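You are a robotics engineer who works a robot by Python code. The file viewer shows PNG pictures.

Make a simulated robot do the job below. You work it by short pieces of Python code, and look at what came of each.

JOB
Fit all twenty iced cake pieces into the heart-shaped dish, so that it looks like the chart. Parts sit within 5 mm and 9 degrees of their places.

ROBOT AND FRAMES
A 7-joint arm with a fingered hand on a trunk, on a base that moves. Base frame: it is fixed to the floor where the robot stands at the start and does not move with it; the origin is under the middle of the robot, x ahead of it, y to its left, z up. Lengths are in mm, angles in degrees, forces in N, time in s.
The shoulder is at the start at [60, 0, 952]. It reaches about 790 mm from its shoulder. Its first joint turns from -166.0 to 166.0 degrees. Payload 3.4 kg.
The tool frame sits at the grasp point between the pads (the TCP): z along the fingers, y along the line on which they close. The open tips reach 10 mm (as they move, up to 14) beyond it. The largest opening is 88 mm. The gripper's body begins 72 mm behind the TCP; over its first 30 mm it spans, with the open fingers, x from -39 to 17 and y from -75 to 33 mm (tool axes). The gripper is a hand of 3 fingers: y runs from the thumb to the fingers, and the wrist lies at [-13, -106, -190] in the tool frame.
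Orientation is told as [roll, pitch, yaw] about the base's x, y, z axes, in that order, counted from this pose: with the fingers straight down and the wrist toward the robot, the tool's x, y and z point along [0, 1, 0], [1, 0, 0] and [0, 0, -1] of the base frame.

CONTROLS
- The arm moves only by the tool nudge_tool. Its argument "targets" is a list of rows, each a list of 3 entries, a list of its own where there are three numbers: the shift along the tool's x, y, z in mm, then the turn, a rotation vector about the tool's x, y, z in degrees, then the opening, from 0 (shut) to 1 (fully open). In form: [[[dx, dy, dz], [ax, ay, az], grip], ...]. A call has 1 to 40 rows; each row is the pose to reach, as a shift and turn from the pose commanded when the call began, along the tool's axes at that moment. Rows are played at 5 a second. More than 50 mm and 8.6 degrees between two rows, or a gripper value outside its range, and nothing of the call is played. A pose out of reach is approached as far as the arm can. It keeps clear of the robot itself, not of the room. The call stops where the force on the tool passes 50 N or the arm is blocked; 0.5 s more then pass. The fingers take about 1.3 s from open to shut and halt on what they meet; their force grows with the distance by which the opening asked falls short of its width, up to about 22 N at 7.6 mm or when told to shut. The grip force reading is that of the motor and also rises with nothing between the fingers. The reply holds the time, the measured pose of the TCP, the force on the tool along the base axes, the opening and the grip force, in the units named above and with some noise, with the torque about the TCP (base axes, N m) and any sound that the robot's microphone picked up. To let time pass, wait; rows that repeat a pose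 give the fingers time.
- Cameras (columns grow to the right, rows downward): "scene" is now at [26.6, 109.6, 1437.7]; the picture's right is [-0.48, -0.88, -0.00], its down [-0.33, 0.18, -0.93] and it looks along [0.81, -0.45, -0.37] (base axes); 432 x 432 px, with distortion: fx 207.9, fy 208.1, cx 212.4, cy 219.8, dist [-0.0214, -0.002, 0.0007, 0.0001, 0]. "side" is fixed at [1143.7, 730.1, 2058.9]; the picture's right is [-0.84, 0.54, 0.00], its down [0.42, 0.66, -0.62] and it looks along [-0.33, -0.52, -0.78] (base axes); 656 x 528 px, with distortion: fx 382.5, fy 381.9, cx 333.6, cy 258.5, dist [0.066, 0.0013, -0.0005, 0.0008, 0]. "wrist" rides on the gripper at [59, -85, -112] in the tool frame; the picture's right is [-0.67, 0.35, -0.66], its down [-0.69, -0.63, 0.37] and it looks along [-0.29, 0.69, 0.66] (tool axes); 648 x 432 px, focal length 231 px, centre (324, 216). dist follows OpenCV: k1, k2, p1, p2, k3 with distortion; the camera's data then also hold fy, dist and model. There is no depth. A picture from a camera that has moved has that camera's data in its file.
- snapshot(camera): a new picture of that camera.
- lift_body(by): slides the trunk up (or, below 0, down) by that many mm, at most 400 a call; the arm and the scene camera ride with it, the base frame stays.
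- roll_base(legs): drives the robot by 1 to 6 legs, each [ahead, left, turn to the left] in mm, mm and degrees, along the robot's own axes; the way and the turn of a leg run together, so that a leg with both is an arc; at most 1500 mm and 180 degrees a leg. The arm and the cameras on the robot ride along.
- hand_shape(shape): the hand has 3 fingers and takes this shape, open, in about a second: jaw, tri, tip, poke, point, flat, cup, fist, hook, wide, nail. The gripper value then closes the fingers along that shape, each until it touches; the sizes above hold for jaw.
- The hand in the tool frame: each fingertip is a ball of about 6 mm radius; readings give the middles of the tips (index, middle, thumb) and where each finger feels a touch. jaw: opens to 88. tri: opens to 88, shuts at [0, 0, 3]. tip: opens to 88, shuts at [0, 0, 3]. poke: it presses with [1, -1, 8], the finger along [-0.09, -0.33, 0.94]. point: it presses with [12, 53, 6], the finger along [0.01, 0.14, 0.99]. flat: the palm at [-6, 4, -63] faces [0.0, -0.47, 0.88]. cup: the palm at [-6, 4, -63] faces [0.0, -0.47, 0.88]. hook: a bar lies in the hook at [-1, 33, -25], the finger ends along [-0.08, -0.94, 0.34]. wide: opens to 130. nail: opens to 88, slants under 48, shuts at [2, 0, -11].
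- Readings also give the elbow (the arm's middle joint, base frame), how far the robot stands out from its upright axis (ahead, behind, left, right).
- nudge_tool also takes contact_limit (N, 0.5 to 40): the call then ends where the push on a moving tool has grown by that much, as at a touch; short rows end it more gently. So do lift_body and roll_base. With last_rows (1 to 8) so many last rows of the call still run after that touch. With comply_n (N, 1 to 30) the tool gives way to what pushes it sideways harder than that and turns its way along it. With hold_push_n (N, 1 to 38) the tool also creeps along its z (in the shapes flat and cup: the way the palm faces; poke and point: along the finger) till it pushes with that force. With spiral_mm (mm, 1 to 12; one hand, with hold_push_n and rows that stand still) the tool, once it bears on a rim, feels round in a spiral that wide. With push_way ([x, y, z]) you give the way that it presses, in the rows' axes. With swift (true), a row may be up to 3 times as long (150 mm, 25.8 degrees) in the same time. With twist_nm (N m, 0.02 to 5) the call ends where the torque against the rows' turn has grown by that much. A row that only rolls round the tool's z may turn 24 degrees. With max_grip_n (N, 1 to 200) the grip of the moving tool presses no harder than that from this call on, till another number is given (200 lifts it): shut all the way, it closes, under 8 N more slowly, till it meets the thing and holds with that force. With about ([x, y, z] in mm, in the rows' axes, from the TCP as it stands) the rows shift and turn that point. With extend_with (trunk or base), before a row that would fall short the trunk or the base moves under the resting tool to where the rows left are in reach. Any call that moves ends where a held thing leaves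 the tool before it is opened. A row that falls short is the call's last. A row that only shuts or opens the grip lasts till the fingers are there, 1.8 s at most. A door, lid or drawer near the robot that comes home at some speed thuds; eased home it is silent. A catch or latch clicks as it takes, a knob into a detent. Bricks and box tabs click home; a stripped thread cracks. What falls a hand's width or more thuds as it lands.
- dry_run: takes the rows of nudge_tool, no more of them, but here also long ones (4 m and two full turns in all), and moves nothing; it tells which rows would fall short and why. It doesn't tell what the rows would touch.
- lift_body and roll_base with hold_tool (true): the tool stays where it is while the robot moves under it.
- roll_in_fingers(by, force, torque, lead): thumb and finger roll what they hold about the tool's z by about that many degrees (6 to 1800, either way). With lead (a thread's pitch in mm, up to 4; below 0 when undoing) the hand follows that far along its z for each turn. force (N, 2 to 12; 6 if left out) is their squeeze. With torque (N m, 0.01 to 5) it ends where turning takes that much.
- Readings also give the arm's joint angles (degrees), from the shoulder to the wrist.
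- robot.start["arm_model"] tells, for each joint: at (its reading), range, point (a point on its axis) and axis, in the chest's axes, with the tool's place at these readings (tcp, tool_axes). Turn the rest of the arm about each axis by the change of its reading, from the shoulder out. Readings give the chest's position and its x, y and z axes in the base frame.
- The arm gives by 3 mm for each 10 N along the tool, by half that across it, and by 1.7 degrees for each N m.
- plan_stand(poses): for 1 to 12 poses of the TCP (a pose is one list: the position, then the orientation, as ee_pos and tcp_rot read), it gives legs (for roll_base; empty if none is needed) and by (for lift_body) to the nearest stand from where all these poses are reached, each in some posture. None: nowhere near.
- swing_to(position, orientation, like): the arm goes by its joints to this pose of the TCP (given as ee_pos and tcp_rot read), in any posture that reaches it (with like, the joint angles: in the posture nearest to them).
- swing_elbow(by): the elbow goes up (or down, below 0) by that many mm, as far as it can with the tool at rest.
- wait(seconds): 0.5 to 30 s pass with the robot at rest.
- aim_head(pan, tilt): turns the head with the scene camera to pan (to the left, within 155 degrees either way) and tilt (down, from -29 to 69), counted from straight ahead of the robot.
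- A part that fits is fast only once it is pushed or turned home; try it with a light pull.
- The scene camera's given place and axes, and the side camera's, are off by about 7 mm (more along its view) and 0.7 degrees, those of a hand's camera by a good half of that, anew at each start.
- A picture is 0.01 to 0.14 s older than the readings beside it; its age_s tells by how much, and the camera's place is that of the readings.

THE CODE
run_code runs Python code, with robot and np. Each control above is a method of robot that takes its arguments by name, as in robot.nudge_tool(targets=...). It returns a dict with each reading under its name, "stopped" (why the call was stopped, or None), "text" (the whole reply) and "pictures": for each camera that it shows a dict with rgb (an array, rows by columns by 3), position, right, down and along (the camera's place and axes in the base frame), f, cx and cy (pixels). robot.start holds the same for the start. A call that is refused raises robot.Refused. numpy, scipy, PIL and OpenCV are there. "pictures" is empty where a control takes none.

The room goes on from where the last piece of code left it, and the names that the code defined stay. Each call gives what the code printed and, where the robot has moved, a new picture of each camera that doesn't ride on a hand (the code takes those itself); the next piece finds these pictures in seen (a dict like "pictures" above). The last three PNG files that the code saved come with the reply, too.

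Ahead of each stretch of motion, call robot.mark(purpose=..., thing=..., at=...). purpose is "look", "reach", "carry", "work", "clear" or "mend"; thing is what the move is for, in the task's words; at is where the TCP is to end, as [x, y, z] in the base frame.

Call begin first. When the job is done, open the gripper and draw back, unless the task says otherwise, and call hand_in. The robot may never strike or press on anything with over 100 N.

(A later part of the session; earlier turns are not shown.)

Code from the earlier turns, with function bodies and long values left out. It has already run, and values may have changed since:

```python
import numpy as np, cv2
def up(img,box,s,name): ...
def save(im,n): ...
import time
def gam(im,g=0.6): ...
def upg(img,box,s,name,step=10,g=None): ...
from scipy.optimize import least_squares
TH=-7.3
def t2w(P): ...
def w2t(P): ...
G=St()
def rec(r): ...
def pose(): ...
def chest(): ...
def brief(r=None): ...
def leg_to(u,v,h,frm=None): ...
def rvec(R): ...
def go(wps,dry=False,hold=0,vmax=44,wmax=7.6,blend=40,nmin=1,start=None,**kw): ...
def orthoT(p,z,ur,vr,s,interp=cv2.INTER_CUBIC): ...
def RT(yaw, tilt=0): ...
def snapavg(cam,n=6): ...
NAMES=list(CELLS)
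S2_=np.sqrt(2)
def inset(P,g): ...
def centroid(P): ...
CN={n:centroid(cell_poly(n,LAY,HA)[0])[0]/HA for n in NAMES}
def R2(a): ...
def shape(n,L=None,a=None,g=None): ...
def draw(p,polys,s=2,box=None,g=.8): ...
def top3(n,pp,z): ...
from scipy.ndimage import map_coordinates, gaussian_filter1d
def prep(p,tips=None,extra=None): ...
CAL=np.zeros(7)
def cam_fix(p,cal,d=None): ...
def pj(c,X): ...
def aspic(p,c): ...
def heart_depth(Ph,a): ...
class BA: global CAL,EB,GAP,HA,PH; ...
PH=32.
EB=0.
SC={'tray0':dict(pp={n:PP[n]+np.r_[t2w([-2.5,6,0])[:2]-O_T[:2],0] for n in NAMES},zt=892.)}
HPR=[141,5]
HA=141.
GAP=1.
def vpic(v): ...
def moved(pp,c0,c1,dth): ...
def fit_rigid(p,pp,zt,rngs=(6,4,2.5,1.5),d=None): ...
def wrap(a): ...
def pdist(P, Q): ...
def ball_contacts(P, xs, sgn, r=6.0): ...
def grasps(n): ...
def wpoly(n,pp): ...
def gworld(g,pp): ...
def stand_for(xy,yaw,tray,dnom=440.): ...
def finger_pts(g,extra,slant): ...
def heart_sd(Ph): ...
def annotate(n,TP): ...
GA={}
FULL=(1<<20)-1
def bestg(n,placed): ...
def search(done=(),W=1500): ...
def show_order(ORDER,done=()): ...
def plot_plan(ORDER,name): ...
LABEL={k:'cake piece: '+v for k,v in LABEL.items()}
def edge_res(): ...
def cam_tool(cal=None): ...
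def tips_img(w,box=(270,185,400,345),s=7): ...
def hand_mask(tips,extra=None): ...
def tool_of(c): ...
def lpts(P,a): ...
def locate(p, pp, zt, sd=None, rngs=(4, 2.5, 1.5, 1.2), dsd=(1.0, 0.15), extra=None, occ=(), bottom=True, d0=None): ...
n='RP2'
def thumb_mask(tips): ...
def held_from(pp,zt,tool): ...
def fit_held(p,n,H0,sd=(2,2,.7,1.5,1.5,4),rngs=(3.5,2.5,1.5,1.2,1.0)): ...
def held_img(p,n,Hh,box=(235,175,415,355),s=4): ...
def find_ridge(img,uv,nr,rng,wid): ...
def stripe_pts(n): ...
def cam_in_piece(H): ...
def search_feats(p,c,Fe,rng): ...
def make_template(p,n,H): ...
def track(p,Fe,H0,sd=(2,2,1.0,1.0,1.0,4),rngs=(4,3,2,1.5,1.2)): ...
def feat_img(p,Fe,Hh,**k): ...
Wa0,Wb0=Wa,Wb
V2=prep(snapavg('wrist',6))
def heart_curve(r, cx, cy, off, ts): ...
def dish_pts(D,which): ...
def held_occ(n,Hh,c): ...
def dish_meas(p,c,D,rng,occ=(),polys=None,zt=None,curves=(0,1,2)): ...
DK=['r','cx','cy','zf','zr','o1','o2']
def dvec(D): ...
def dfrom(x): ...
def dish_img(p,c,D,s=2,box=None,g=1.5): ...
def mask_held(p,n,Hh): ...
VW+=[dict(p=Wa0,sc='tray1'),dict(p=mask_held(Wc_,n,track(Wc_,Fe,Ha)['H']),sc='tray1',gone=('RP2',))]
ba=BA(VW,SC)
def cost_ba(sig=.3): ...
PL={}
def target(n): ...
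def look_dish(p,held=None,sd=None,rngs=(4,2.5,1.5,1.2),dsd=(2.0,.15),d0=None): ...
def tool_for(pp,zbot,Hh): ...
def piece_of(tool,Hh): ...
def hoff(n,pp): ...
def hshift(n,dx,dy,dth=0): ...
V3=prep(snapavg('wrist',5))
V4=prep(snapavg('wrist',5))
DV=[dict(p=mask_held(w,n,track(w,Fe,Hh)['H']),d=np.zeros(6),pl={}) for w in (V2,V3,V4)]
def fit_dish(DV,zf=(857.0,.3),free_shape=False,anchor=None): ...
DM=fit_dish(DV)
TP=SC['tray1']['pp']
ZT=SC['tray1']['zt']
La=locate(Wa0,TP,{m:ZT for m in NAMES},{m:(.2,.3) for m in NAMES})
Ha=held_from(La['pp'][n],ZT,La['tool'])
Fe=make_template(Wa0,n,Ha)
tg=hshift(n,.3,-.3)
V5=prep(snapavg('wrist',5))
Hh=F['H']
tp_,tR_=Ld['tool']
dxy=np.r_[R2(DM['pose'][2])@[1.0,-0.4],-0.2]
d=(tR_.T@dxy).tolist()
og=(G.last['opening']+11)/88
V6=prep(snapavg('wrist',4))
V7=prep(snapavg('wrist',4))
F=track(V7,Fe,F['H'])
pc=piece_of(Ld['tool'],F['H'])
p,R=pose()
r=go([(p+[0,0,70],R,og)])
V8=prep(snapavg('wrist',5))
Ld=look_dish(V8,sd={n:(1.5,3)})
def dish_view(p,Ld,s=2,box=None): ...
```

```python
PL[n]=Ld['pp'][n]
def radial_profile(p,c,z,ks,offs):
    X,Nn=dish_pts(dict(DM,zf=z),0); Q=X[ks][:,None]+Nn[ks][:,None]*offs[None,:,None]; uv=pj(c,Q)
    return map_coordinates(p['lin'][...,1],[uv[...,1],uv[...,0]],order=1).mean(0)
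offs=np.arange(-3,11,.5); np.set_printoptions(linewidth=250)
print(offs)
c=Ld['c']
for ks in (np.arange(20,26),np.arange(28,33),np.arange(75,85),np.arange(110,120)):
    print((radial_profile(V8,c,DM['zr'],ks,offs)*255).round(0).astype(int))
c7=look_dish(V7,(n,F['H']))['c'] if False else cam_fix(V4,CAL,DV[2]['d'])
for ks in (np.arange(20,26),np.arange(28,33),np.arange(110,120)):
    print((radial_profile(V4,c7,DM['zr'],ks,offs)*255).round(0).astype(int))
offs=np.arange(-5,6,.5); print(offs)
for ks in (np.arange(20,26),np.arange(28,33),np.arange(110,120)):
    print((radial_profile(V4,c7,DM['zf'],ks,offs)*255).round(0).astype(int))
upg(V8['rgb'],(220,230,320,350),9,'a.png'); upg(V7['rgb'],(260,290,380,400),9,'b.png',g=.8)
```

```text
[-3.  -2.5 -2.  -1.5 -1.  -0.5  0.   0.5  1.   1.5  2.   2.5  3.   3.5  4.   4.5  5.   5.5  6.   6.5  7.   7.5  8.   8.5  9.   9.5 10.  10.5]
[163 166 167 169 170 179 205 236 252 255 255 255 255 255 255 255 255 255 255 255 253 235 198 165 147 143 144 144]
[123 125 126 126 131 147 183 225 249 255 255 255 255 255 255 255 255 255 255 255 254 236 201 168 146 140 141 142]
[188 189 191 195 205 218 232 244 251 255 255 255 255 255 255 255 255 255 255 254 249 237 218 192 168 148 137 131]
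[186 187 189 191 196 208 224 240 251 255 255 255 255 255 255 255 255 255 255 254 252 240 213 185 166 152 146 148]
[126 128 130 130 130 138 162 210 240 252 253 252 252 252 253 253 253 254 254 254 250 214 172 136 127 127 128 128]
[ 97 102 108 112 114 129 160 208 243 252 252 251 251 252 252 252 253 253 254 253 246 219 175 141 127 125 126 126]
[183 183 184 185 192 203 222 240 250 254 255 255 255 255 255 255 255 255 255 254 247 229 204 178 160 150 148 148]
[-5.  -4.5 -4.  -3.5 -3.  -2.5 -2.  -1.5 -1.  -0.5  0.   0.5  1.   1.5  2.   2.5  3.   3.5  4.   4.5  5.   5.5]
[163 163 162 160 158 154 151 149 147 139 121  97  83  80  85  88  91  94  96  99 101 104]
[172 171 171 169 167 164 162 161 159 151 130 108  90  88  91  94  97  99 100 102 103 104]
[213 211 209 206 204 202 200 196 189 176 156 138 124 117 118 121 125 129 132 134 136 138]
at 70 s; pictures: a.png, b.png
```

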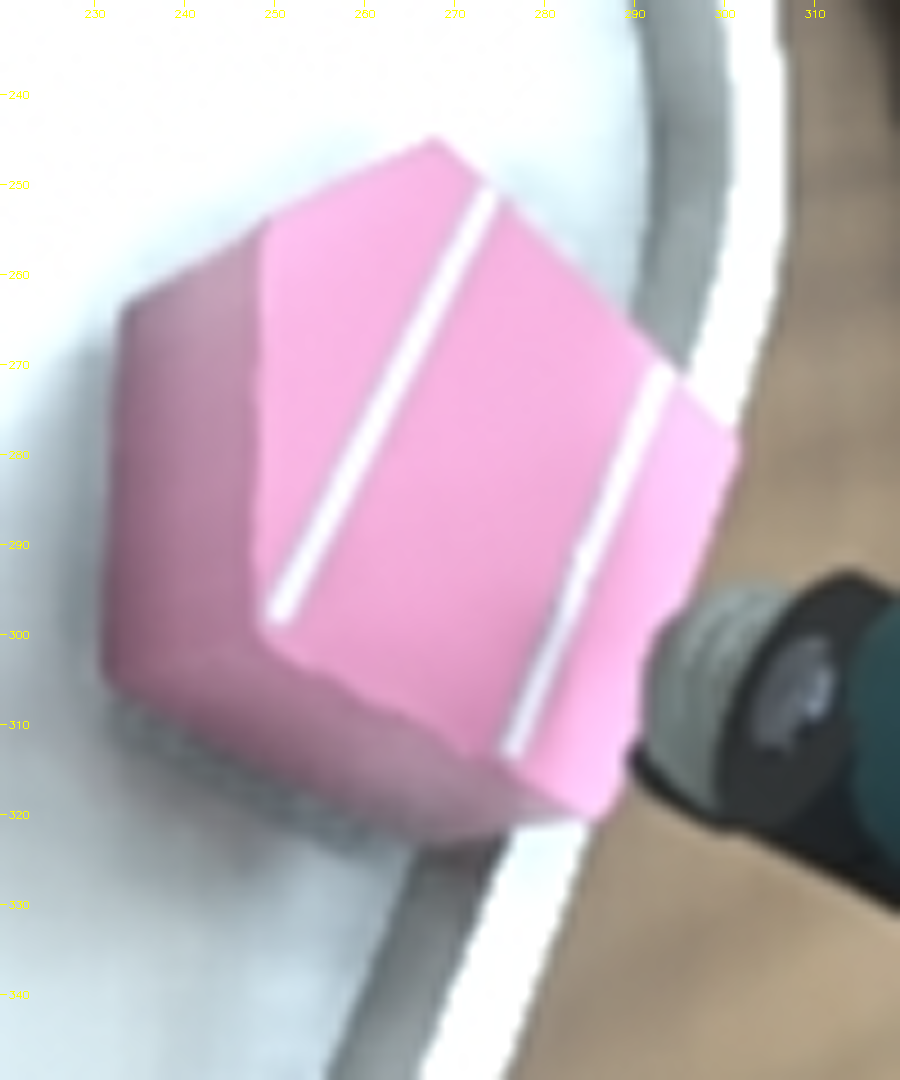

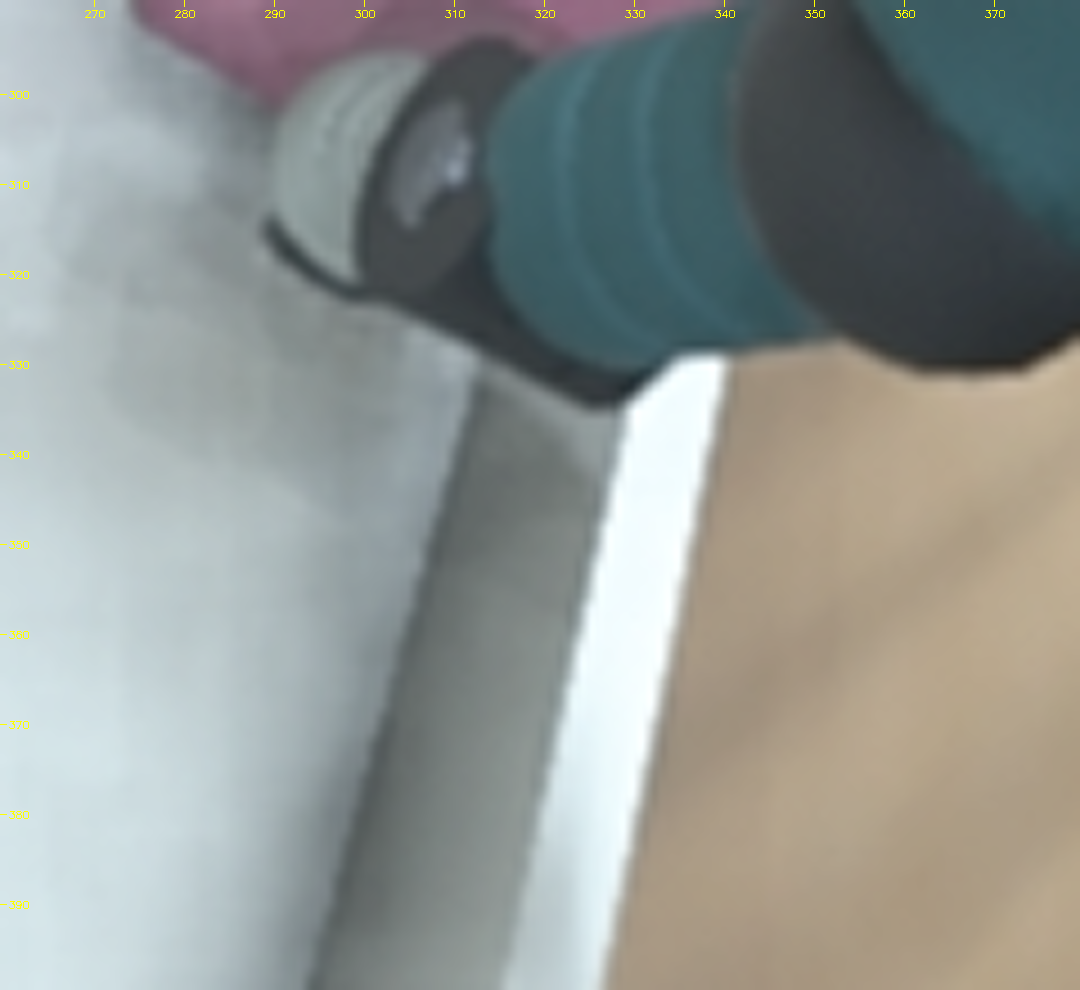

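```python
def ball_contacts(P,xs,sgn,r=6.0,rc=1.5):
    P=inset(P,rc); r=r+rc
    N=400; cs=np.r_[0,np.cumsum(np.linalg.norm(np.roll(P,-1,0)-P,axis=1))]; s=np.linspace(0,cs[-1],N,endpoint=False)
    Pc=np.vstack([P,P[:1]]); B=np.vstack([np.c_[np.interp(s,cs,Pc[:,0]),np.interp(s,cs,Pc[:,1])],P])
    dx=xs[:,None]-B[None,:,0]; h=np.where(np.abs(dx)<r,sgn*B[None,:,1]+np.sqrt(np.maximum(r*r-dx*dx,0)),-1e3)
    j=h.argmax(1); ar=np.arange(len(xs))
    return sgn*h[ar,j],np.degrees(np.arcsin(np.clip(dx[ar,j]/r,-1,1))),h[ar,j]>-500
def boundary(P,st=1.5):
    cs=np.r_[0,np.cumsum(np.linalg.norm(np.roll(P,-1,0)-P,axis=1))]; s=np.arange(0,cs[-1],st); Pc=np.vstack([P,P[:1]])
    return np.vstack([np.c_[np.interp(s,cs,Pc[:,0]),np.interp(s,cs,Pc[:,1])],P])
def pgap(A,B,rc=1.5):
    A=inset(A,rc);B=inset(B,rc); return min(pdist(B,A)[0].min(),pdist(A,B)[0].min())-2*rc
DIRS=np.array([[np.cos(a),np.sin(a)] for a in np.radians(np.arange(0,360,10))])
def hpoly(n): return shape(n)+CN[n]*HA
def wall_gap(P): return heart_sd(boundary(inset(P,1.5),3)).min()-1.5
INS={}
for m in NAMES:
    A=hpoly(m); nb=[k for k in NAMES if k!=m and pgap(A,hpoly(k))<5]
    INS[m]=({k:np.array([pgap(A+3.5*e,hpoly(k)) for e in DIRS]) for k in nb},np.array([wall_gap(A+3.5*e) for e in DIRS]))
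def ins_info(n,placed):
    c=np.full(len(DIRS),4.)
    for k,v in INS[n][0].items():
        if placed>>NAMES.index(k)&1: c=np.minimum(c,v)
    return np.minimum(c,INS[n][1]).max(),c.max()
def ins_cost(n,placed):
    a,b=ins_info(n,placed)
    return min(max(0,2.2-a)*22,8+max(0,2.4-b)*22)
DONE=['RP2']; TPc={m:v for m,v in TP.items() if m not in DONE}
GR={m:grasps(m) for m in TPc}
for m in TPc: annotate(m,TPc)
def bestg(n,placed):
    b,tb,db,rim=GA[n]; c=b+60*((tb&(FULL^placed))>0)+np.where((db&placed)>0,8,0); j=int(c.argmin()); return c[j]+ins_cost(n,placed),j
def search(done=(),W=1500):
    m0=sum(1<<NAMES.index(n) for n in done); beam={m0:(0.,[])}; todo=[n for n in NAMES if n not in done]
    rel={n:int(np.bitwise_or.reduce(GA[n][1])|np.bitwise_or.reduce(GA[n][2]))|sum(1<<NAMES.index(k) for k in INS[n][0]) for n in todo}; memo={}
    TB={n:int(np.bitwise_or.reduce(GA[n][1])) for n in todo}; memo2={}
    def bg(n,m):
        k=(n,m&rel[n])
        if k not in memo: memo[k]=bestg(n,m)
        return memo[k]
    def lb(n,m):
        k=(n,m&rel[n])
        if k not in memo2:
            b,tb,db,rim=GA[n]; memo2[k]=(b+np.where((db&m)>0,8,0)).min()+ins_cost(n,m)
        return memo2[k]
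    for step in range(len(todo)):
        nb={}
        for m,(c,o) in beam.items():
            for n in todo:
                i=NAMES.index(n)
                if m>>i&1: continue
                cc,j=bg(n,m); k=m|1<<i
                if k not in nb or nb[k][0]>c+cc: nb[k]=(c+cc,o+[(n,j)])
        h=lambda k:sum(lb(n,k) for n in todo if not k>>NAMES.index(n)&1)
        ks=sorted(nb,key=lambda k:nb[k][0]+h(k))[:W]; beam={k:nb[k] for k in ks}
    return list(beam.values())[0]
def show_order(ORDER,done=()):
    pl=list(done)
    for n,j in ORDER:
        g=GR[n][j]; tc=min([d for m,d in g['tray'].items() if m not in pl]+[99]); dc=min([d for m,d in g['dish'].items() if m in pl]+[99])
        print(n,'q',round(g['q']),'ph',g['ph'],'w',round(g['w']),g['ang'],'off',g['off'],'yaw',round(g['y0']),round(g['y1']),'yc',round(g['yc'],1),'tray',round(tc,1),'dish',round(dc,1),'rim',round(g['rim'],1),'ins',np.round(ins_info(n,sum(1<<NAMES.index(k) for k in pl)),1)); pl.append(n)
t0=time.time(); c,ORDER=search(DONE,W=1200); print(c,time.time()-t0); show_order(ORDER,DONE); plot_plan(ORDER,'a.png')
```

```text
554.5269725301083 3.754706382751465
LR3 q 19 ph 357.0 w 45 (4, 2, -1) off 5.0 yaw 58 -92 yc 0.1 tray 9.9 dish 40.7 rim -18.1 ins [3.7 4. ]
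LB2 q 21 ph 216.0 w 63 (9, 10, -2) off 3.0 yaw 42 127 yc 9.5 tray 31.1 dish 4.7 rim -25.3 ins [3.2 4. ]
RY1 q 5 ph 222.0 w 48 (2, 3, -2) off 1.0 yaw 60 133 yc 13.6 tray 17.0 dish 23.0 rim -23.1 ins [3.5 4. ]
RB1 q 5 ph 177.0 w 53 (0, 0, 0) off 6.0 yaw 81 88 yc 2.7 tray 49.2 dish 5.4 rim -23.1 ins [2.2 4. ]
RG2 q 9 ph 327.0 w 49 (2, -8, -1) off -1.0 yaw 50 -122 yc 3.4 tray 11.1 dish 1.6 rim -23.8 ins [-1.4  2.3]
RR1 q 8 ph 99.0 w 58 (-2, -2, -3) off 0.0 yaw 27 10 yc -1.2 tray 5.3 dish -20.3 rim 17.5 ins [2.1 2.1]
RB2 q 12 ph 96.0 w 60 (-4, -2, -5) off 7.0 yaw 119 7 yc 4.8 tray 37.2 dish 1.0 rim 29.8 ins [3.1 3.1]
RP1 q 19 ph 180.0 w 46 (1, -1, 0) off -6.0 yaw -6 91 yc 5.1 tray 10.6 dish -7.9 rim 9.3 ins [-0.4  3.6]
LR2 q 10 ph 180.0 w 43 (27, -28, 2) off 1.0 yaw 92 91 yc 6.7 tray 5.7 dish -22.9 rim 26.4 ins [2.6 2.6]
LY1 q 5 ph 96.0 w 48 (1, 1, -2) off 2.0 yaw -47 7 yc 2.8 tray 17.9 dish -21.3 rim 12.6 ins [3.3 3.3]
LR1 q 7 ph 357.0 w 54 (1, 5, 0) off 2.0 yaw 44 -92 yc 1.5 tray 83.8 dish -17.9 rim 0.2 ins [0.5 3.2]
LG2 q 6 ph 321.0 w 47 (-2, -2, -1) off 2.0 yaw -26 -128 yc 4.2 tray 25.9 dish -22.6 rim 10.5 ins [0.8 3.4]
LP1 q 17 ph 324.0 w 50 (7, 10, 9) off 1.0 yaw -54 -125 yc 5.8 tray 10.3 dish -23.1 rim 28.3 ins [2.1 2.1]
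LG1 q 16 ph 72.0 w 47 (-6, -8, -9) off 0.0 yaw 13 -17 yc -1.2 tray 18.7 dish 14.6 rim 3.2 ins [-0.6  3.8]
LB1 q 35 ph 183.0 w 59 (27, -42, 9) off 1.0 yaw -43 94 yc 13.1 tray 8.7 dish -22.8 rim -25.9 ins [-1.8  2.6]
LY2 q 11 ph 18.0 w 45 (0, -1, -3) off 8.0 yaw -57 -71 yc 5.1 tray 21.7 dish -23.3 rim -23.0 ins [-1.7  2.2]
RY2 q 15 ph 60.0 w 49 (12, -16, -2) off 2.0 yaw -75 -29 yc 2.7 tray 34.7 dish -21.8 rim 11.5 ins [-1.1  1.8]
RG1 q 5 ph 96.0 w 47 (5, -8, -1) off 1.0 yaw -6 7 yc -0.7 tray 64.1 dish -19.2 rim -23.1 ins [-1.8  2.3]
RP3 q 19 ph 66.0 w 57 (-2, -4, 3) off -1.0 yaw -18 -23 yc -0.6 tray 99 dish -22.8 rim -25.1 ins [-1.1  2.4]
at 70 s; pictures: a.png
```

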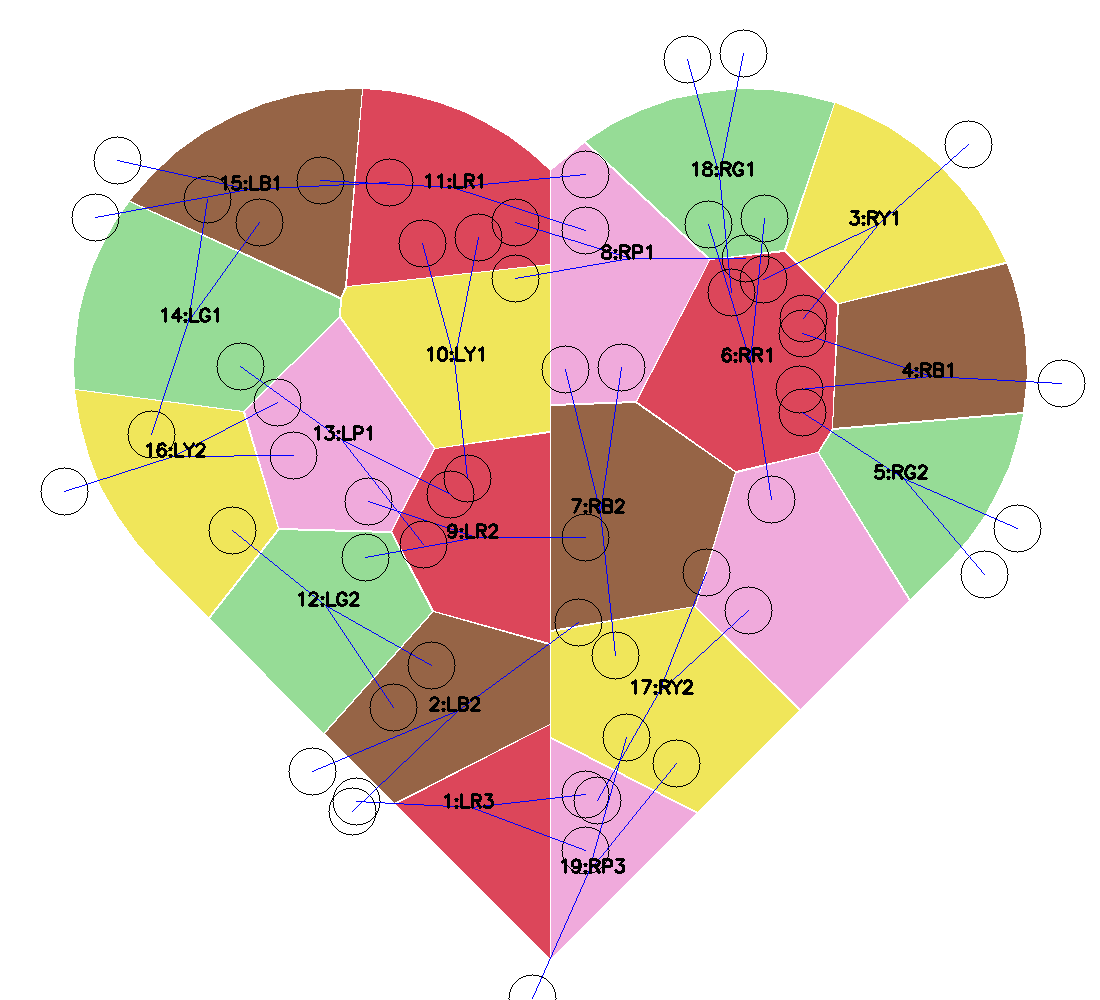

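```python
def ball_contacts(P,xs,sgn,r=6.0,rc=1.5):
    if centroid(P)[1]<0: P=P[::-1]
    P=inset(P,rc); r=r+rc; B=boundary(P,.4)
    dx=xs[:,None]-B[None,:,0]; h=np.where(np.abs(dx)<r,sgn*B[None,:,1]+np.sqrt(np.maximum(r*r-dx*dx,0)),-1e3)
    j=h.argmax(1); ar=np.arange(len(xs))
    return sgn*h[ar,j],np.degrees(np.arcsin(np.clip(dx[ar,j]/r,-1,1))),h[ar,j]>-500
def ins_cost(n,placed):
    a,b=ins_info(n,placed)
    return min(max(0,2.2-a)*22,13+max(0,2.4-b)*22)
GR={m:grasps(m) for m in TPc}
for m in TPc: annotate(m,TPc)
t0=time.time(); c,ORDER=search(DONE,W=6000); print(c,time.time()-t0); show_order(ORDER,DONE); plot_plan(ORDER,'a.png')
for m in ('LB1','LB2','LR3','RP3','RP1'):
    seen_=[]
    for g_ in sorted(GR[m],key=lambda g:g['base']):
        if all(abs(wrap(g_['ph']-s))>20 for s in seen_):
            seen_.append(g_['ph']); print(m,round(g_['q']),g_['ph'],round(g_['w']),g_['ang'],g_['off'],round(g_['y0']),round(g_['y1']),round(g_['yc'],1))
            if len(seen_)>3: break
```

```text
594.8751223711133 5.938556432723999
LR3 q 20 ph 354.0 w 38 (7, 7, -3) off 3.0 yaw 55 -95 yc 0.2 tray 13.4 dish 44.7 rim -14.7 ins [3.7 4. ]
LB2 q 19 ph 216.0 w 56 (9, 8, -2) off 3.0 yaw 42 127 yc 9.5 tray 31.3 dish 2.1 rim -22.3 ins [3.2 4. ]
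RY1 q 18 ph 159.0 w 52 (3, 3, 1) off 0.0 yaw -3 70 yc 3.8 tray 43.8 dish 58.7 rim -16.3 ins [3.5 4. ]
RB1 q 4 ph 180.0 w 47 (-1, -1, -1) off 3.0 yaw 84 91 yc 3.1 tray 48.0 dish 2.3 rim -20.1 ins [2.2 4. ]
RR1 q 9 ph 99.0 w 52 (-2, -2, -5) off -1.0 yaw 27 10 yc -1.2 tray 7.2 dish -19.8 rim 20.2 ins [2.1 2.1]
RB2 q 13 ph 96.0 w 54 (-4, -4, -4) off 9.0 yaw 119 7 yc 4.8 tray 11.4 dish 1.1 rim 33.3 ins [3.1 3.1]
RY2 q 16 ph 60.0 w 43 (10, -14, -4) off 1.0 yaw -75 -29 yc 2.7 tray 13.3 dish -22.0 rim 11.3 ins [-1.1  1.8]
RG2 q 10 ph 330.0 w 43 (0, -10, 1) off -1.0 yaw 53 -119 yc 3.1 tray 12.6 dish -19.0 rim -21.2 ins [-1.8  2.3]
RP3 q 18 ph 66.0 w 46 (-3, -3, 2) off -1.0 yaw -18 -23 yc -0.6 tray 2.4 dish -20.6 rim -17.2 ins [-1.1  2.4]
RP1 q 20 ph 183.0 w 39 (-4, -4, 2) off -4.0 yaw -3 94 yc 5.3 tray 12.5 dish -7.5 rim 10.8 ins [-0.4  3.6]
LR2 q 10 ph 180.0 w 36 (29, -26, -1) off 1.0 yaw 92 91 yc 6.7 tray 8.7 dish -19.9 rim 28.8 ins [2.6 2.6]
LG2 q 5 ph 321.0 w 41 (-1, -2, 0) off 2.0 yaw -26 -128 yc 4.2 tray 10.1 dish -20.5 rim 10.1 ins [0.8 3.4]
LY1 q 3 ph 96.0 w 42 (2, 2, -2) off 1.0 yaw -47 7 yc 2.8 tray 99 dish -19.9 rim 14.0 ins [3.3 3.3]
LP1 q 17 ph 21.0 w 40 (16, -9, 3) off -2.0 yaw 3 -68 yc -1.0 tray 36.2 dish -22.2 rim 15.5 ins [2.1 2.1]
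LG1 q 18 ph 72.0 w 42 (-8, -6, -10) off 2.0 yaw 13 -17 yc -1.2 tray 20.6 dish 18.1 rim 3.2 ins [-0.6  3.8]
LY2 q 13 ph 21.0 w 38 (-4, -4, -7) off 1.0 yaw -54 -68 yc 3.9 tray 27.5 dish -21.0 rim -20.0 ins [-1.7  2.2]
RG1 q 3 ph 96.0 w 41 (6, -7, -1) off 1.0 yaw -6 7 yc -0.7 tray 99 dish -17.5 rim -20.1 ins [-1.8  2.3]
LR1 q 5 ph 357.0 w 49 (3, 3, 0) off 0.0 yaw 44 -92 yc 1.5 tray 81.5 dish -19.8 rim -0.4 ins [0.5 3.2]
LB1 q 38 ph 183.0 w 51 (34, -47, 7) off 1.0 yaw -43 94 yc 12.9 tray 99 dish -19.8 rim -21.8 ins [-1.8  2.6]
LB1 38 183.0 51 (34, -47, 7) 1.0 -43 94 12.9
LB1 40 213.0 58 (32, -9, 2) -7.0 -13 124 13.7
LB1 24 234.0 50 (10, 11, -6) 3.0 8 145 39.8
LB1 41 306.0 48 (49, -54, 8) 1.0 80 -143 36.3
LB2 19 216.0 56 (9, 8, -2) 3.0 42 127 9.5
LB2 28 153.0 41 (-16, -14, 7) -7.0 -21 64 8.8
LB2 33 186.0 52 (40, -48, 7) 5.0 12 97 7.3
LB2 30 237.0 48 (15, -12, -18) -1.0 63 148 22.0
LR3 20 354.0 38 (7, 7, -3) 3.0 55 -95 0.2
LR3 37 15.0 38 (-16, -16, 4) 12.0 76 -74 0.1
LR3 22 228.0 40 (-3, -4, 2) -7.0 -71 139 14.6
LR3 38 39.0 36 (30, -38, -7) 10.0 100 -50 1.8
RP3 18 66.0 46 (-3, -3, 2) -1.0 -18 -23 -0.6
RP3 31 87.0 49 (18, -24, -1) 9.0 3 -2 -0.4
RP3 35 138.0 33 (42, -31, 4) -4.0 54 49 4.2
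RP3 40 6.0 31 (39, -50, 7) 3.0 -78 -83 6.6
RP1 20 183.0 39 (-4, -4, 2) -4.0 -3 94 5.3
RP1 30 147.0 43 (32, -16, -7) -11.0 -39 58 4.8
RP1 38 204.0 43 (-25, -23, 14) 6.0 18 115 6.6
RP1 36 102.0 62 (29, -31, 9) 5.0 -84 13 11.0
at 70 s; pictures: a.png
```

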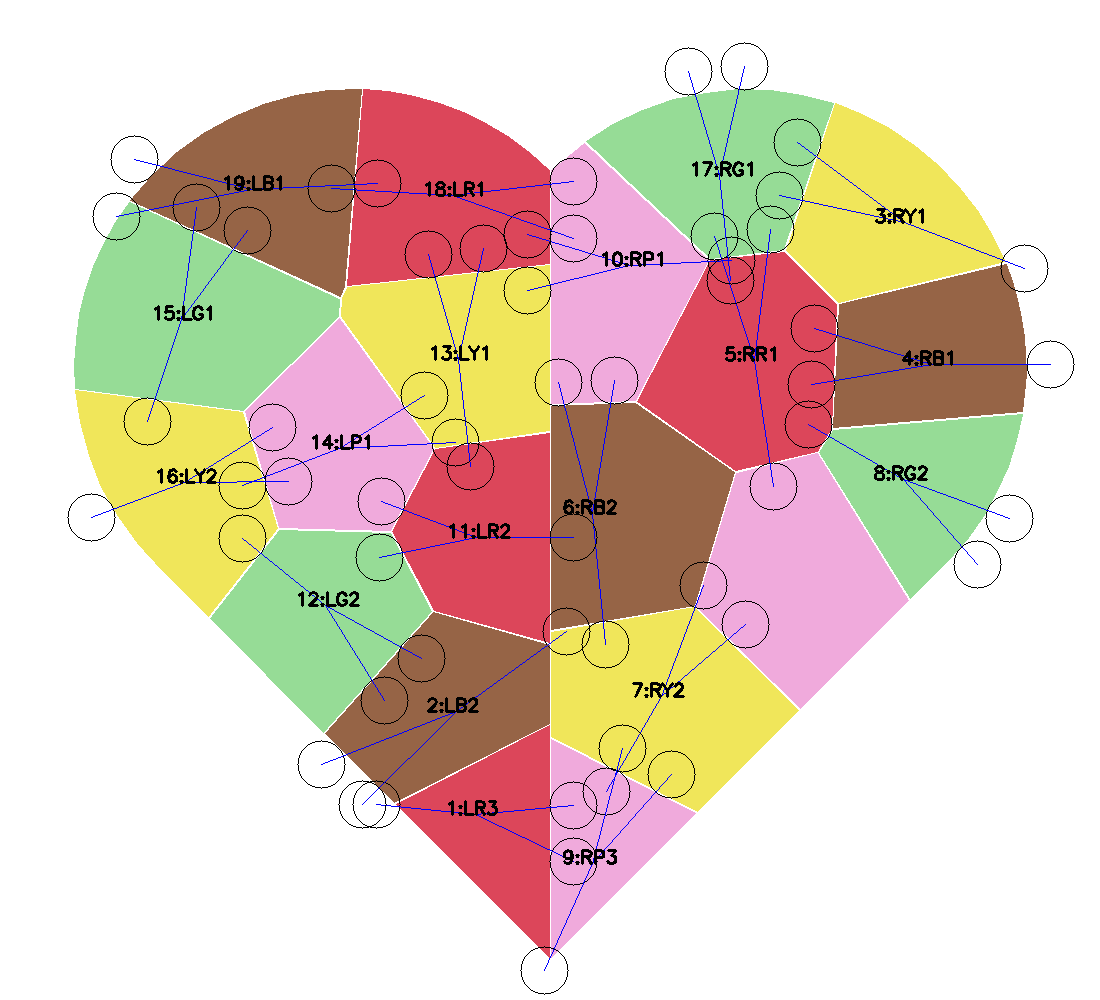

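```python
ZC=1015.
class Halt(Exception): pass
def yaw_now():
    R=pose()[1]; y=np.degrees(np.arctan2(R[1,1],R[0,1]))-TH
    return G.yaw+float(wrap(y-G.yaw))
G.yaw=-50.
def swing_wps(p1,yaw1,grip,lift=0.,zvia=None):
    p0,R0=pose(); y0=yaw_now(); wps=[]
    if lift: p0=p0+[0,0,lift]; wps.append((p0,R0,G.grip))
    k=max(1,int(np.ceil(abs(yaw1-y0)/80)))
    if lift: k=max(k,2)
    for i in range(1,k+1):
        f=i/k; p=p0+(p1-p0)*f
        if lift: p[2]=p1[2] if f>=.49 else p0[2]+(p1[2]-p0[2])*f*2.4
        wps.append((p,RT(y0+(yaw1-y0)*f),G.grip+(grip-G.grip)*f))
    return wps
def safe_go(wps,**k):
    t=go(wps,dry=True,**{a:b for a,b in k.items() if a in ('vmax','blend','start','wmax')})['text']
    if not t.startswith('every row is in reach'): print(t); raise Halt('reach')
    r=go(wps,**k)
    if r['stopped']: brief(); raise Halt(r['stopped'])
    return r
def drive(st):
    r=rec(robot.roll_base(legs=[leg_to(float(min(st[0],-250)),float(st[1]),0)]))
    if r['stopped']: brief(); raise Halt(r['stopped'])
def open_for(n,g): 
    tc=min([d for m,d in g['tray'].items() if m in TPc]+[99]); return (g['w']+(9 if tc>2.5 else 7.5)+max(0,2*g['half']-12-g['w']))/88
def look_tray(p,n=None,rngs=(7,4.5,3,2,1.5,1.2),dsd=(3,.2),d0=None,sdn=(1.,2.)):
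    return locate(p,TPc,{m:ZT for m in TPc},{m:(sdn if m==n else (.25,.4)) for m in TPc},rngs,dsd,d0=d0)
def to_tray(n,g,lift=40.):
    xy,_=gworld(g,TPc[n]); st=stand_for(xy,g['y0'],True); print('stand',st[0],np.round(st[1:],1))
    b=t2w([min(st[0][0],-250),st[0][1],0]); c=chest()[0]; rel=np.r_[xy-b[:2]+c[:2],ZC]
    robot.mark(purpose='reach',thing=LABEL[n],at=np.r_[xy,ZT-2].round(0).tolist())
    safe_go(swing_wps(rel,g['y0'],open_for(n,g),lift),blend=45); G.yaw=g['y0']
    G.back=prep(snapavg('wrist',2))
    drive(st[0])
    G.high=prep(snapavg('wrist',3))
    safe_go([(np.r_[xy,965],RT(g['y0']),G.grip),(np.r_[xy,915],RT(g['y0']),G.grip)],vmax=40,blend=20); brief()
    G.hov=prep(snapavg('wrist',5)); L=look_tray(G.hov,n); G.L=L
    print('d',L['d'],'med',round(L['med'],2),'piece',L['pp'][n]-TPc[n],L['sd'][n],L['cnt'][n],L['res'][n])
    return L
def tray_view(p,L,s=2,box=None):
    return draw(aspic(p,L['c']),[(top3(m,pp,ZT),(0,255,255)) for m,pp in L['pp'].items()],s,box,.8)
DV+=[dict(p=V8,d=np.zeros(6),pl=dict(PL))]
n,j=ORDER[0]; g=GR[n][j]
L=to_tray(n,g,lift=0); save(tray_view(G.hov,L),'a.png')
```

```text
stand [-270.   -200.75] [446.7  38.4  16.9  -1.5]
t 79.0 stop None ee(T) [189.4 172.2 915.4] rot [0.2, 0.3, 48.1] F [0.3, -0.2, -0.3] open 48.9 0.0 q [-53.6, 29.4, -19.4, 88.6, 37.8, 32.3, -43.0] chest(T) [-269.4 -198.7 1002.7] hd -0.32
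d [-1.36 -0.92 -1.02 -0.04 -0.04 -0.11] med 0.18 piece [ 0.32  0.11 -0.08] [0.14 0.14 0.38] 61 0.2146992132017621
at 79 s; pictures: scene, side, a.png
```

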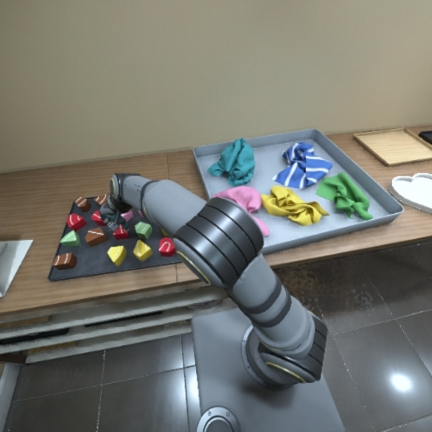

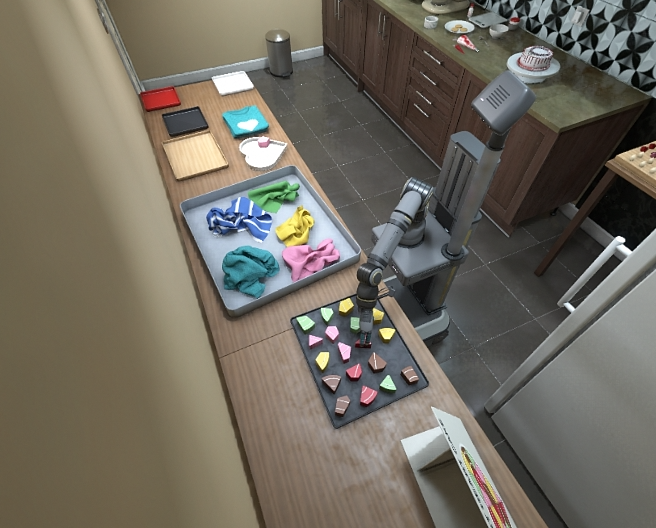

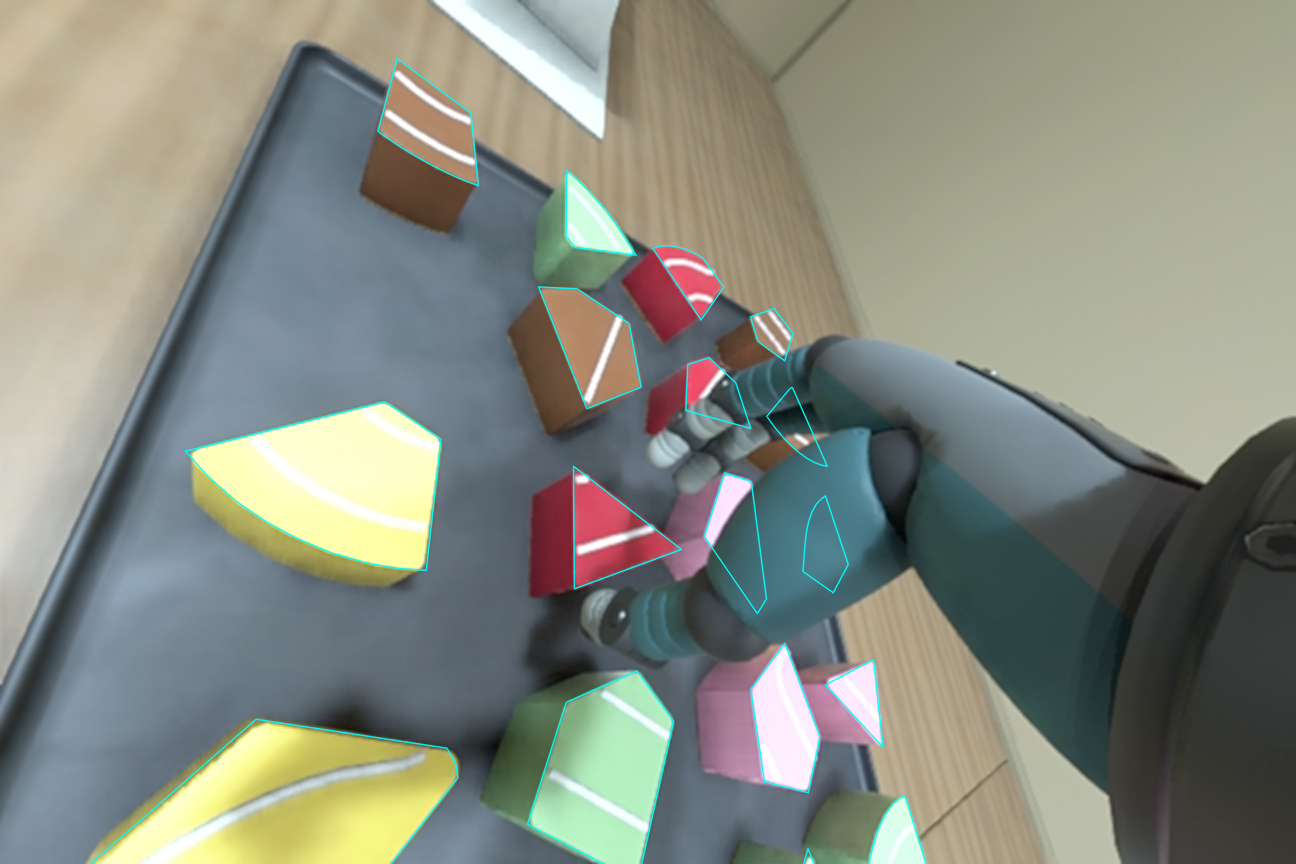

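```python
def add_tray_views(ps,L=None):
    for p in ps:
        d=look_tray(p)['d']; VW.append(dict(p=p,sc='tray1',gone=tuple(m for m in NAMES if m not in TPc),d=d,sd=(1.0,.15)))
def refit(passes=((1.5,.3),(1.2,.3)),free_cal=True):
    global ba,ZT
    ba=BA(VW,SC); ba.fsd=0.01; ba.pack()
    for rng,sig in passes: ba.meas(rng); r=ba.step(sig,True,free_cal,wdata=.25,it=2)
    ZT=SC['tray1']['zt']
    for m in TPc: TPc[m]=SC['tray1']['pp'][m]
    print('refit',r[-4:],cam_tool()[0],CAL[3:6],np.round([HA,GAP,PH,EB,ZT],2),np.sqrt(np.diag(ba.cov))[:3])
t0=time.time(); add_tray_views([G.high,G.hov]); refit(); print(time.time()-t0,[v['d'] for v in VW[-2:]])
L=look_tray(G.hov,n); G.L=L; print(L['d'],L['pp'][n]-TPc[n])
q=aspic(G.hov,L['c']); ur=(160,240); vr=(135,215)
im=gam(orthoT(q,ZT,ur,vr,10),.8); P=w2t(top3(n,L['pp'][n],0)); cv2.polylines(im,[np.round(np.c_[vr[1]-P[:,1],ur[1]-P[:,0]]*10).astype(np.int32)],True,(0,255,255),1)
ur=(70,150); vr=(140,220); im2=gam(orthoT(q,ZT,ur,vr,10),.8); P=w2t(top3('RY1',L['pp']['RY1'],0)); cv2.polylines(im2,[np.round(np.c_[vr[1]-P[:,1],ur[1]-P[:,0]]*10).astype(np.int32)],True,(0,255,255),1)
save(np.hstack([im,im2]),'a.png')
```

```text
refit [0.16, 0.14, 0.14, 0.15] [  59.86  -83.49 -105.7 ] [-0.17  0.08 -0.37] [139.7    0.34  31.19   0.13 886.82] [0.45 0.55 0.54]
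17.848557949066162 [array([ 0.57, -0.24,  1.58, -0.02, -0.03, -0.04]), array([-1.46, -0.81, -0.9 ,  0.  , -0.  , -0.03])]
[-1.41 -0.67 -0.8   0.03 -0.02 -0.02] [ 0.07  0.07 -0.14]
at 79 s; pictures: a.png
```

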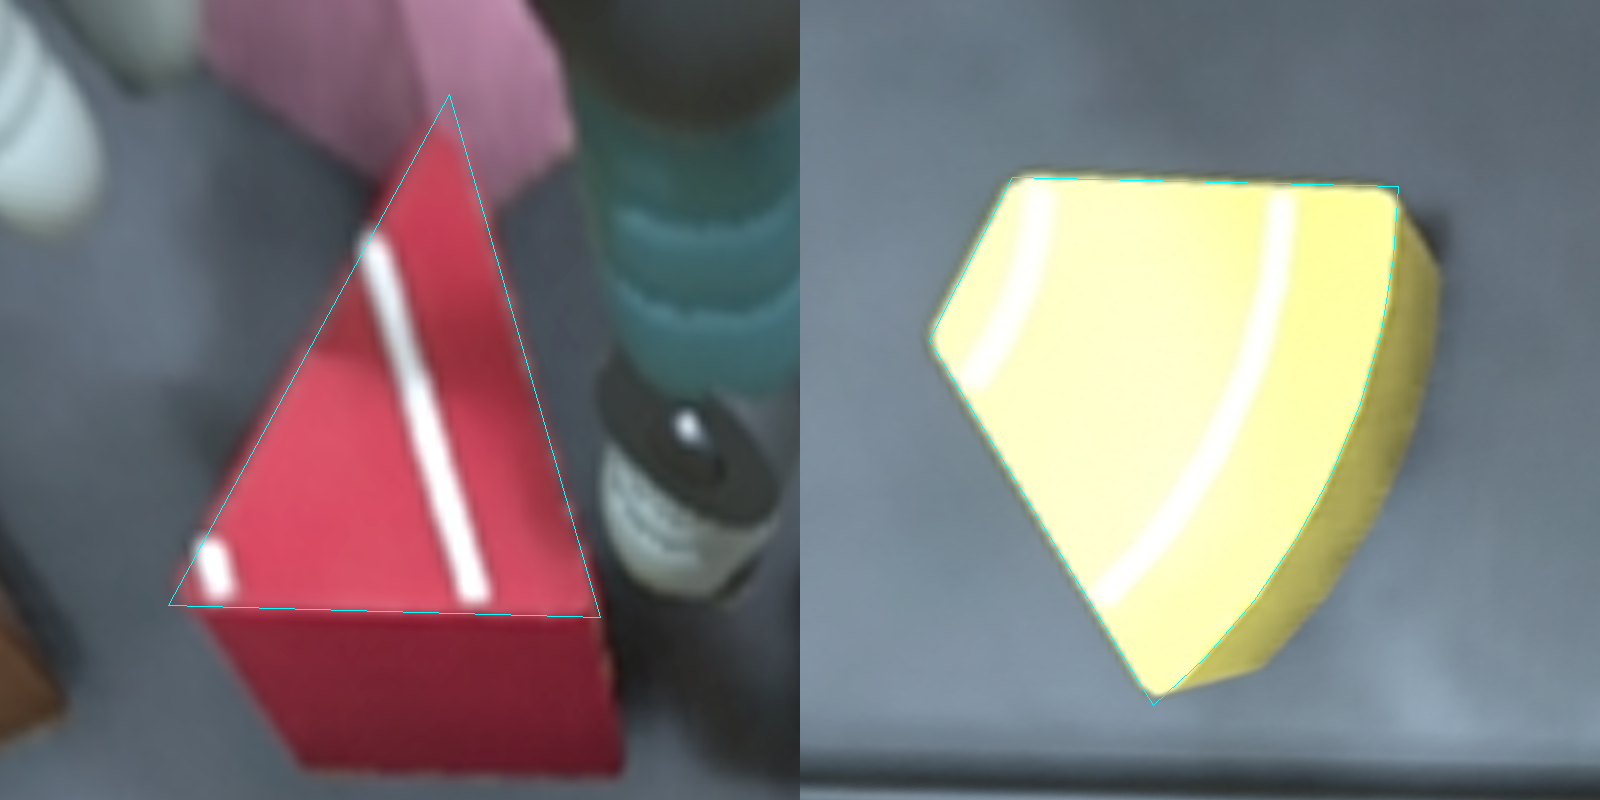

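```python
def placed_clear(g): return min([d for m,d in g['dish'].items() if m in PL]+[99])
def depth_for(g): return 5.3 if (placed_clear(g)<1 or g['rim']<1) else 7.0
def grab(n,g,force=4):
    L=G.L; xy,_=gworld(g,L['pp'][n]); yaw=g['y0']+float(wrap(gworld(g,L['pp'][n])[1]-g['y0'])); Rg=RT(yaw)
    tips=np.array(G.last['fingertips']); mid=(tips[:2,1].mean()+tips[2,1])/2
    pg=np.r_[xy,ZT-depth_for(g)+3.1]-Rg[:,1]*np.clip(mid,-1.5,1.5)*0.5
    r=go([(np.r_[pg[:2],ZT+13],Rg,G.grip),(pg,Rg,G.grip)],vmax=14,blend=6,start=L['tool'])
    if r['stopped'] or r.get('touch'): brief(); print(r.get('touch')); raise Halt('touch on the way down')
    G.wa=prep(snapavg('wrist',4)); La=look_tray(G.wa,n,(4,2.5,1.5,1.2),(1.5,.15),sdn=(.25,.4)); G.La=La
    e=Rg.T@(La['tool'][0]-pg); print('at grasp, error in tool axes',e,'yaw',round(float(rvec(Rg.T@La['tool'][1])[2]),2))
    if np.abs(e[:2]).max()>2.2 or abs(e[2])>1.3:
        r=go([(pg,Rg,G.grip)],start=La['tool']); G.wa=prep(snapavg('wrist',4)); La=look_tray(G.wa,n,(4,2.5,1.5,1.2),(1.5,.15),sdn=(.25,.4)); G.La=La
        print('corrected',Rg.T@(La['tool'][0]-pg))
    G.Ha=held_from(La['pp'][n],ZT,La['tool']); G.Fe=make_template(G.wa,n,G.Ha)
    r=rec(robot.nudge_tool(targets=[[[0,0,0],[0,0,0],0.0]],max_grip_n=force)); G.grip=0.
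    G.wb=prep(snapavg('wrist',3)); F=track(G.wb,G.Fe,G.Ha); G.H=F['H']
    print('closed',r['opening'],r['finger_force'],'touch',r.get('touch'),'moved',F['x'],F['med'],F['n'])
    if r.get('touch') is None or any(t is None for t in r['touch']) or abs(r['opening']-g['w']+4.5)>4 or np.abs(F['x'][3:5]).max()>2.5: raise Halt('grip')
def lift(n,g):
    p,R=pose(); xy1,_=gworld(g,target(n))
    robot.mark(purpose='carry',thing=LABEL[n],at=np.r_[xy1,886].round(0).tolist())
    r=safe_go([(np.r_[p[:2],ZC],R,0)],vmax=36)
    G.wc=prep(snapavg('wrist',3)); F=track(G.wc,G.Fe,G.H); G.H=F['H']; print('lifted',r['opening'],r['finger_force'],F['x'],F['med'],F['n'],'tilt',F['tilt'],'top z in tool',round(G.H[0][2],1))
    del TPc[n]
    save(np.hstack([feat_img(G.wa,G.Fe,G.Ha),feat_img(G.wc,G.Fe,G.H)]),'a.png')
grab(n,g); lift(n,g)
```

```text
at grasp, error in tool axes [-0.66  0.31  0.78] yaw 0.17
closed 20.6 3.3 touch [[5.5, 11.1, 4.1], None, [1.8, -13.8, 2.1]] moved [ 2.24 -1.23 -0.46  0.47  0.66 -0.11] 0.38 [2, 20, 21, 2]
Traceback (most recent call last):
  File "code59", line 27, in <module>
    grab(n,g); lift(n,g)
    ~~~~^^^^^
  File "code59", line 19, in grab
    if r.get('touch') is None or any(t is None for t in r['touch']) or abs(r['opening']-g['w']+4.5)>4 or np.abs(F['x'][3:5]).max()>2.5: raise Halt('grip')
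                                                                                                                                        ^^^^^^^^^^^^^^^^^^
Halt: grip
at 82 s; pictures: scene, side
```

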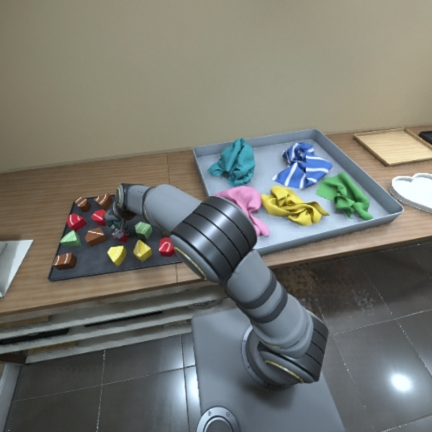

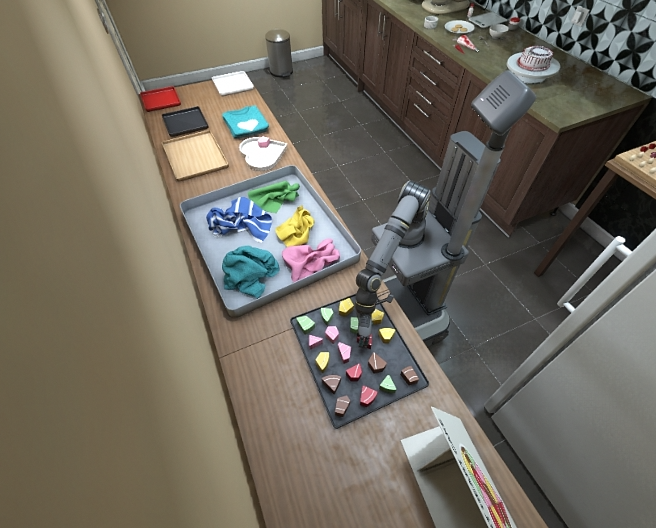

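```python
print(G.last['fingertips'],G.wa['rd']['fingertips'])
up(np.hstack([gam(G.wa['rgb'],.7)[170:370,230:430],gam(G.wb['rgb'],.7)[170:370,230:430]]),(0,0,400,200),3.8,'a.png')
w=prep(snapavg('wrist',3)); up(gam(w['rgb'],.7),(0,0,648,432),2,'b.png')
```

```text
[[5.3, 16.1, 4.5], [-9.1, 13.5, 3.0], [0.2, -19.2, 1.9]] [[5.9, 30.0, 4.5], [-8.7, 30.5, 2.4], [0.3, -32.6, 2.2]]
at 82 s; pictures: a.png, b.png
```

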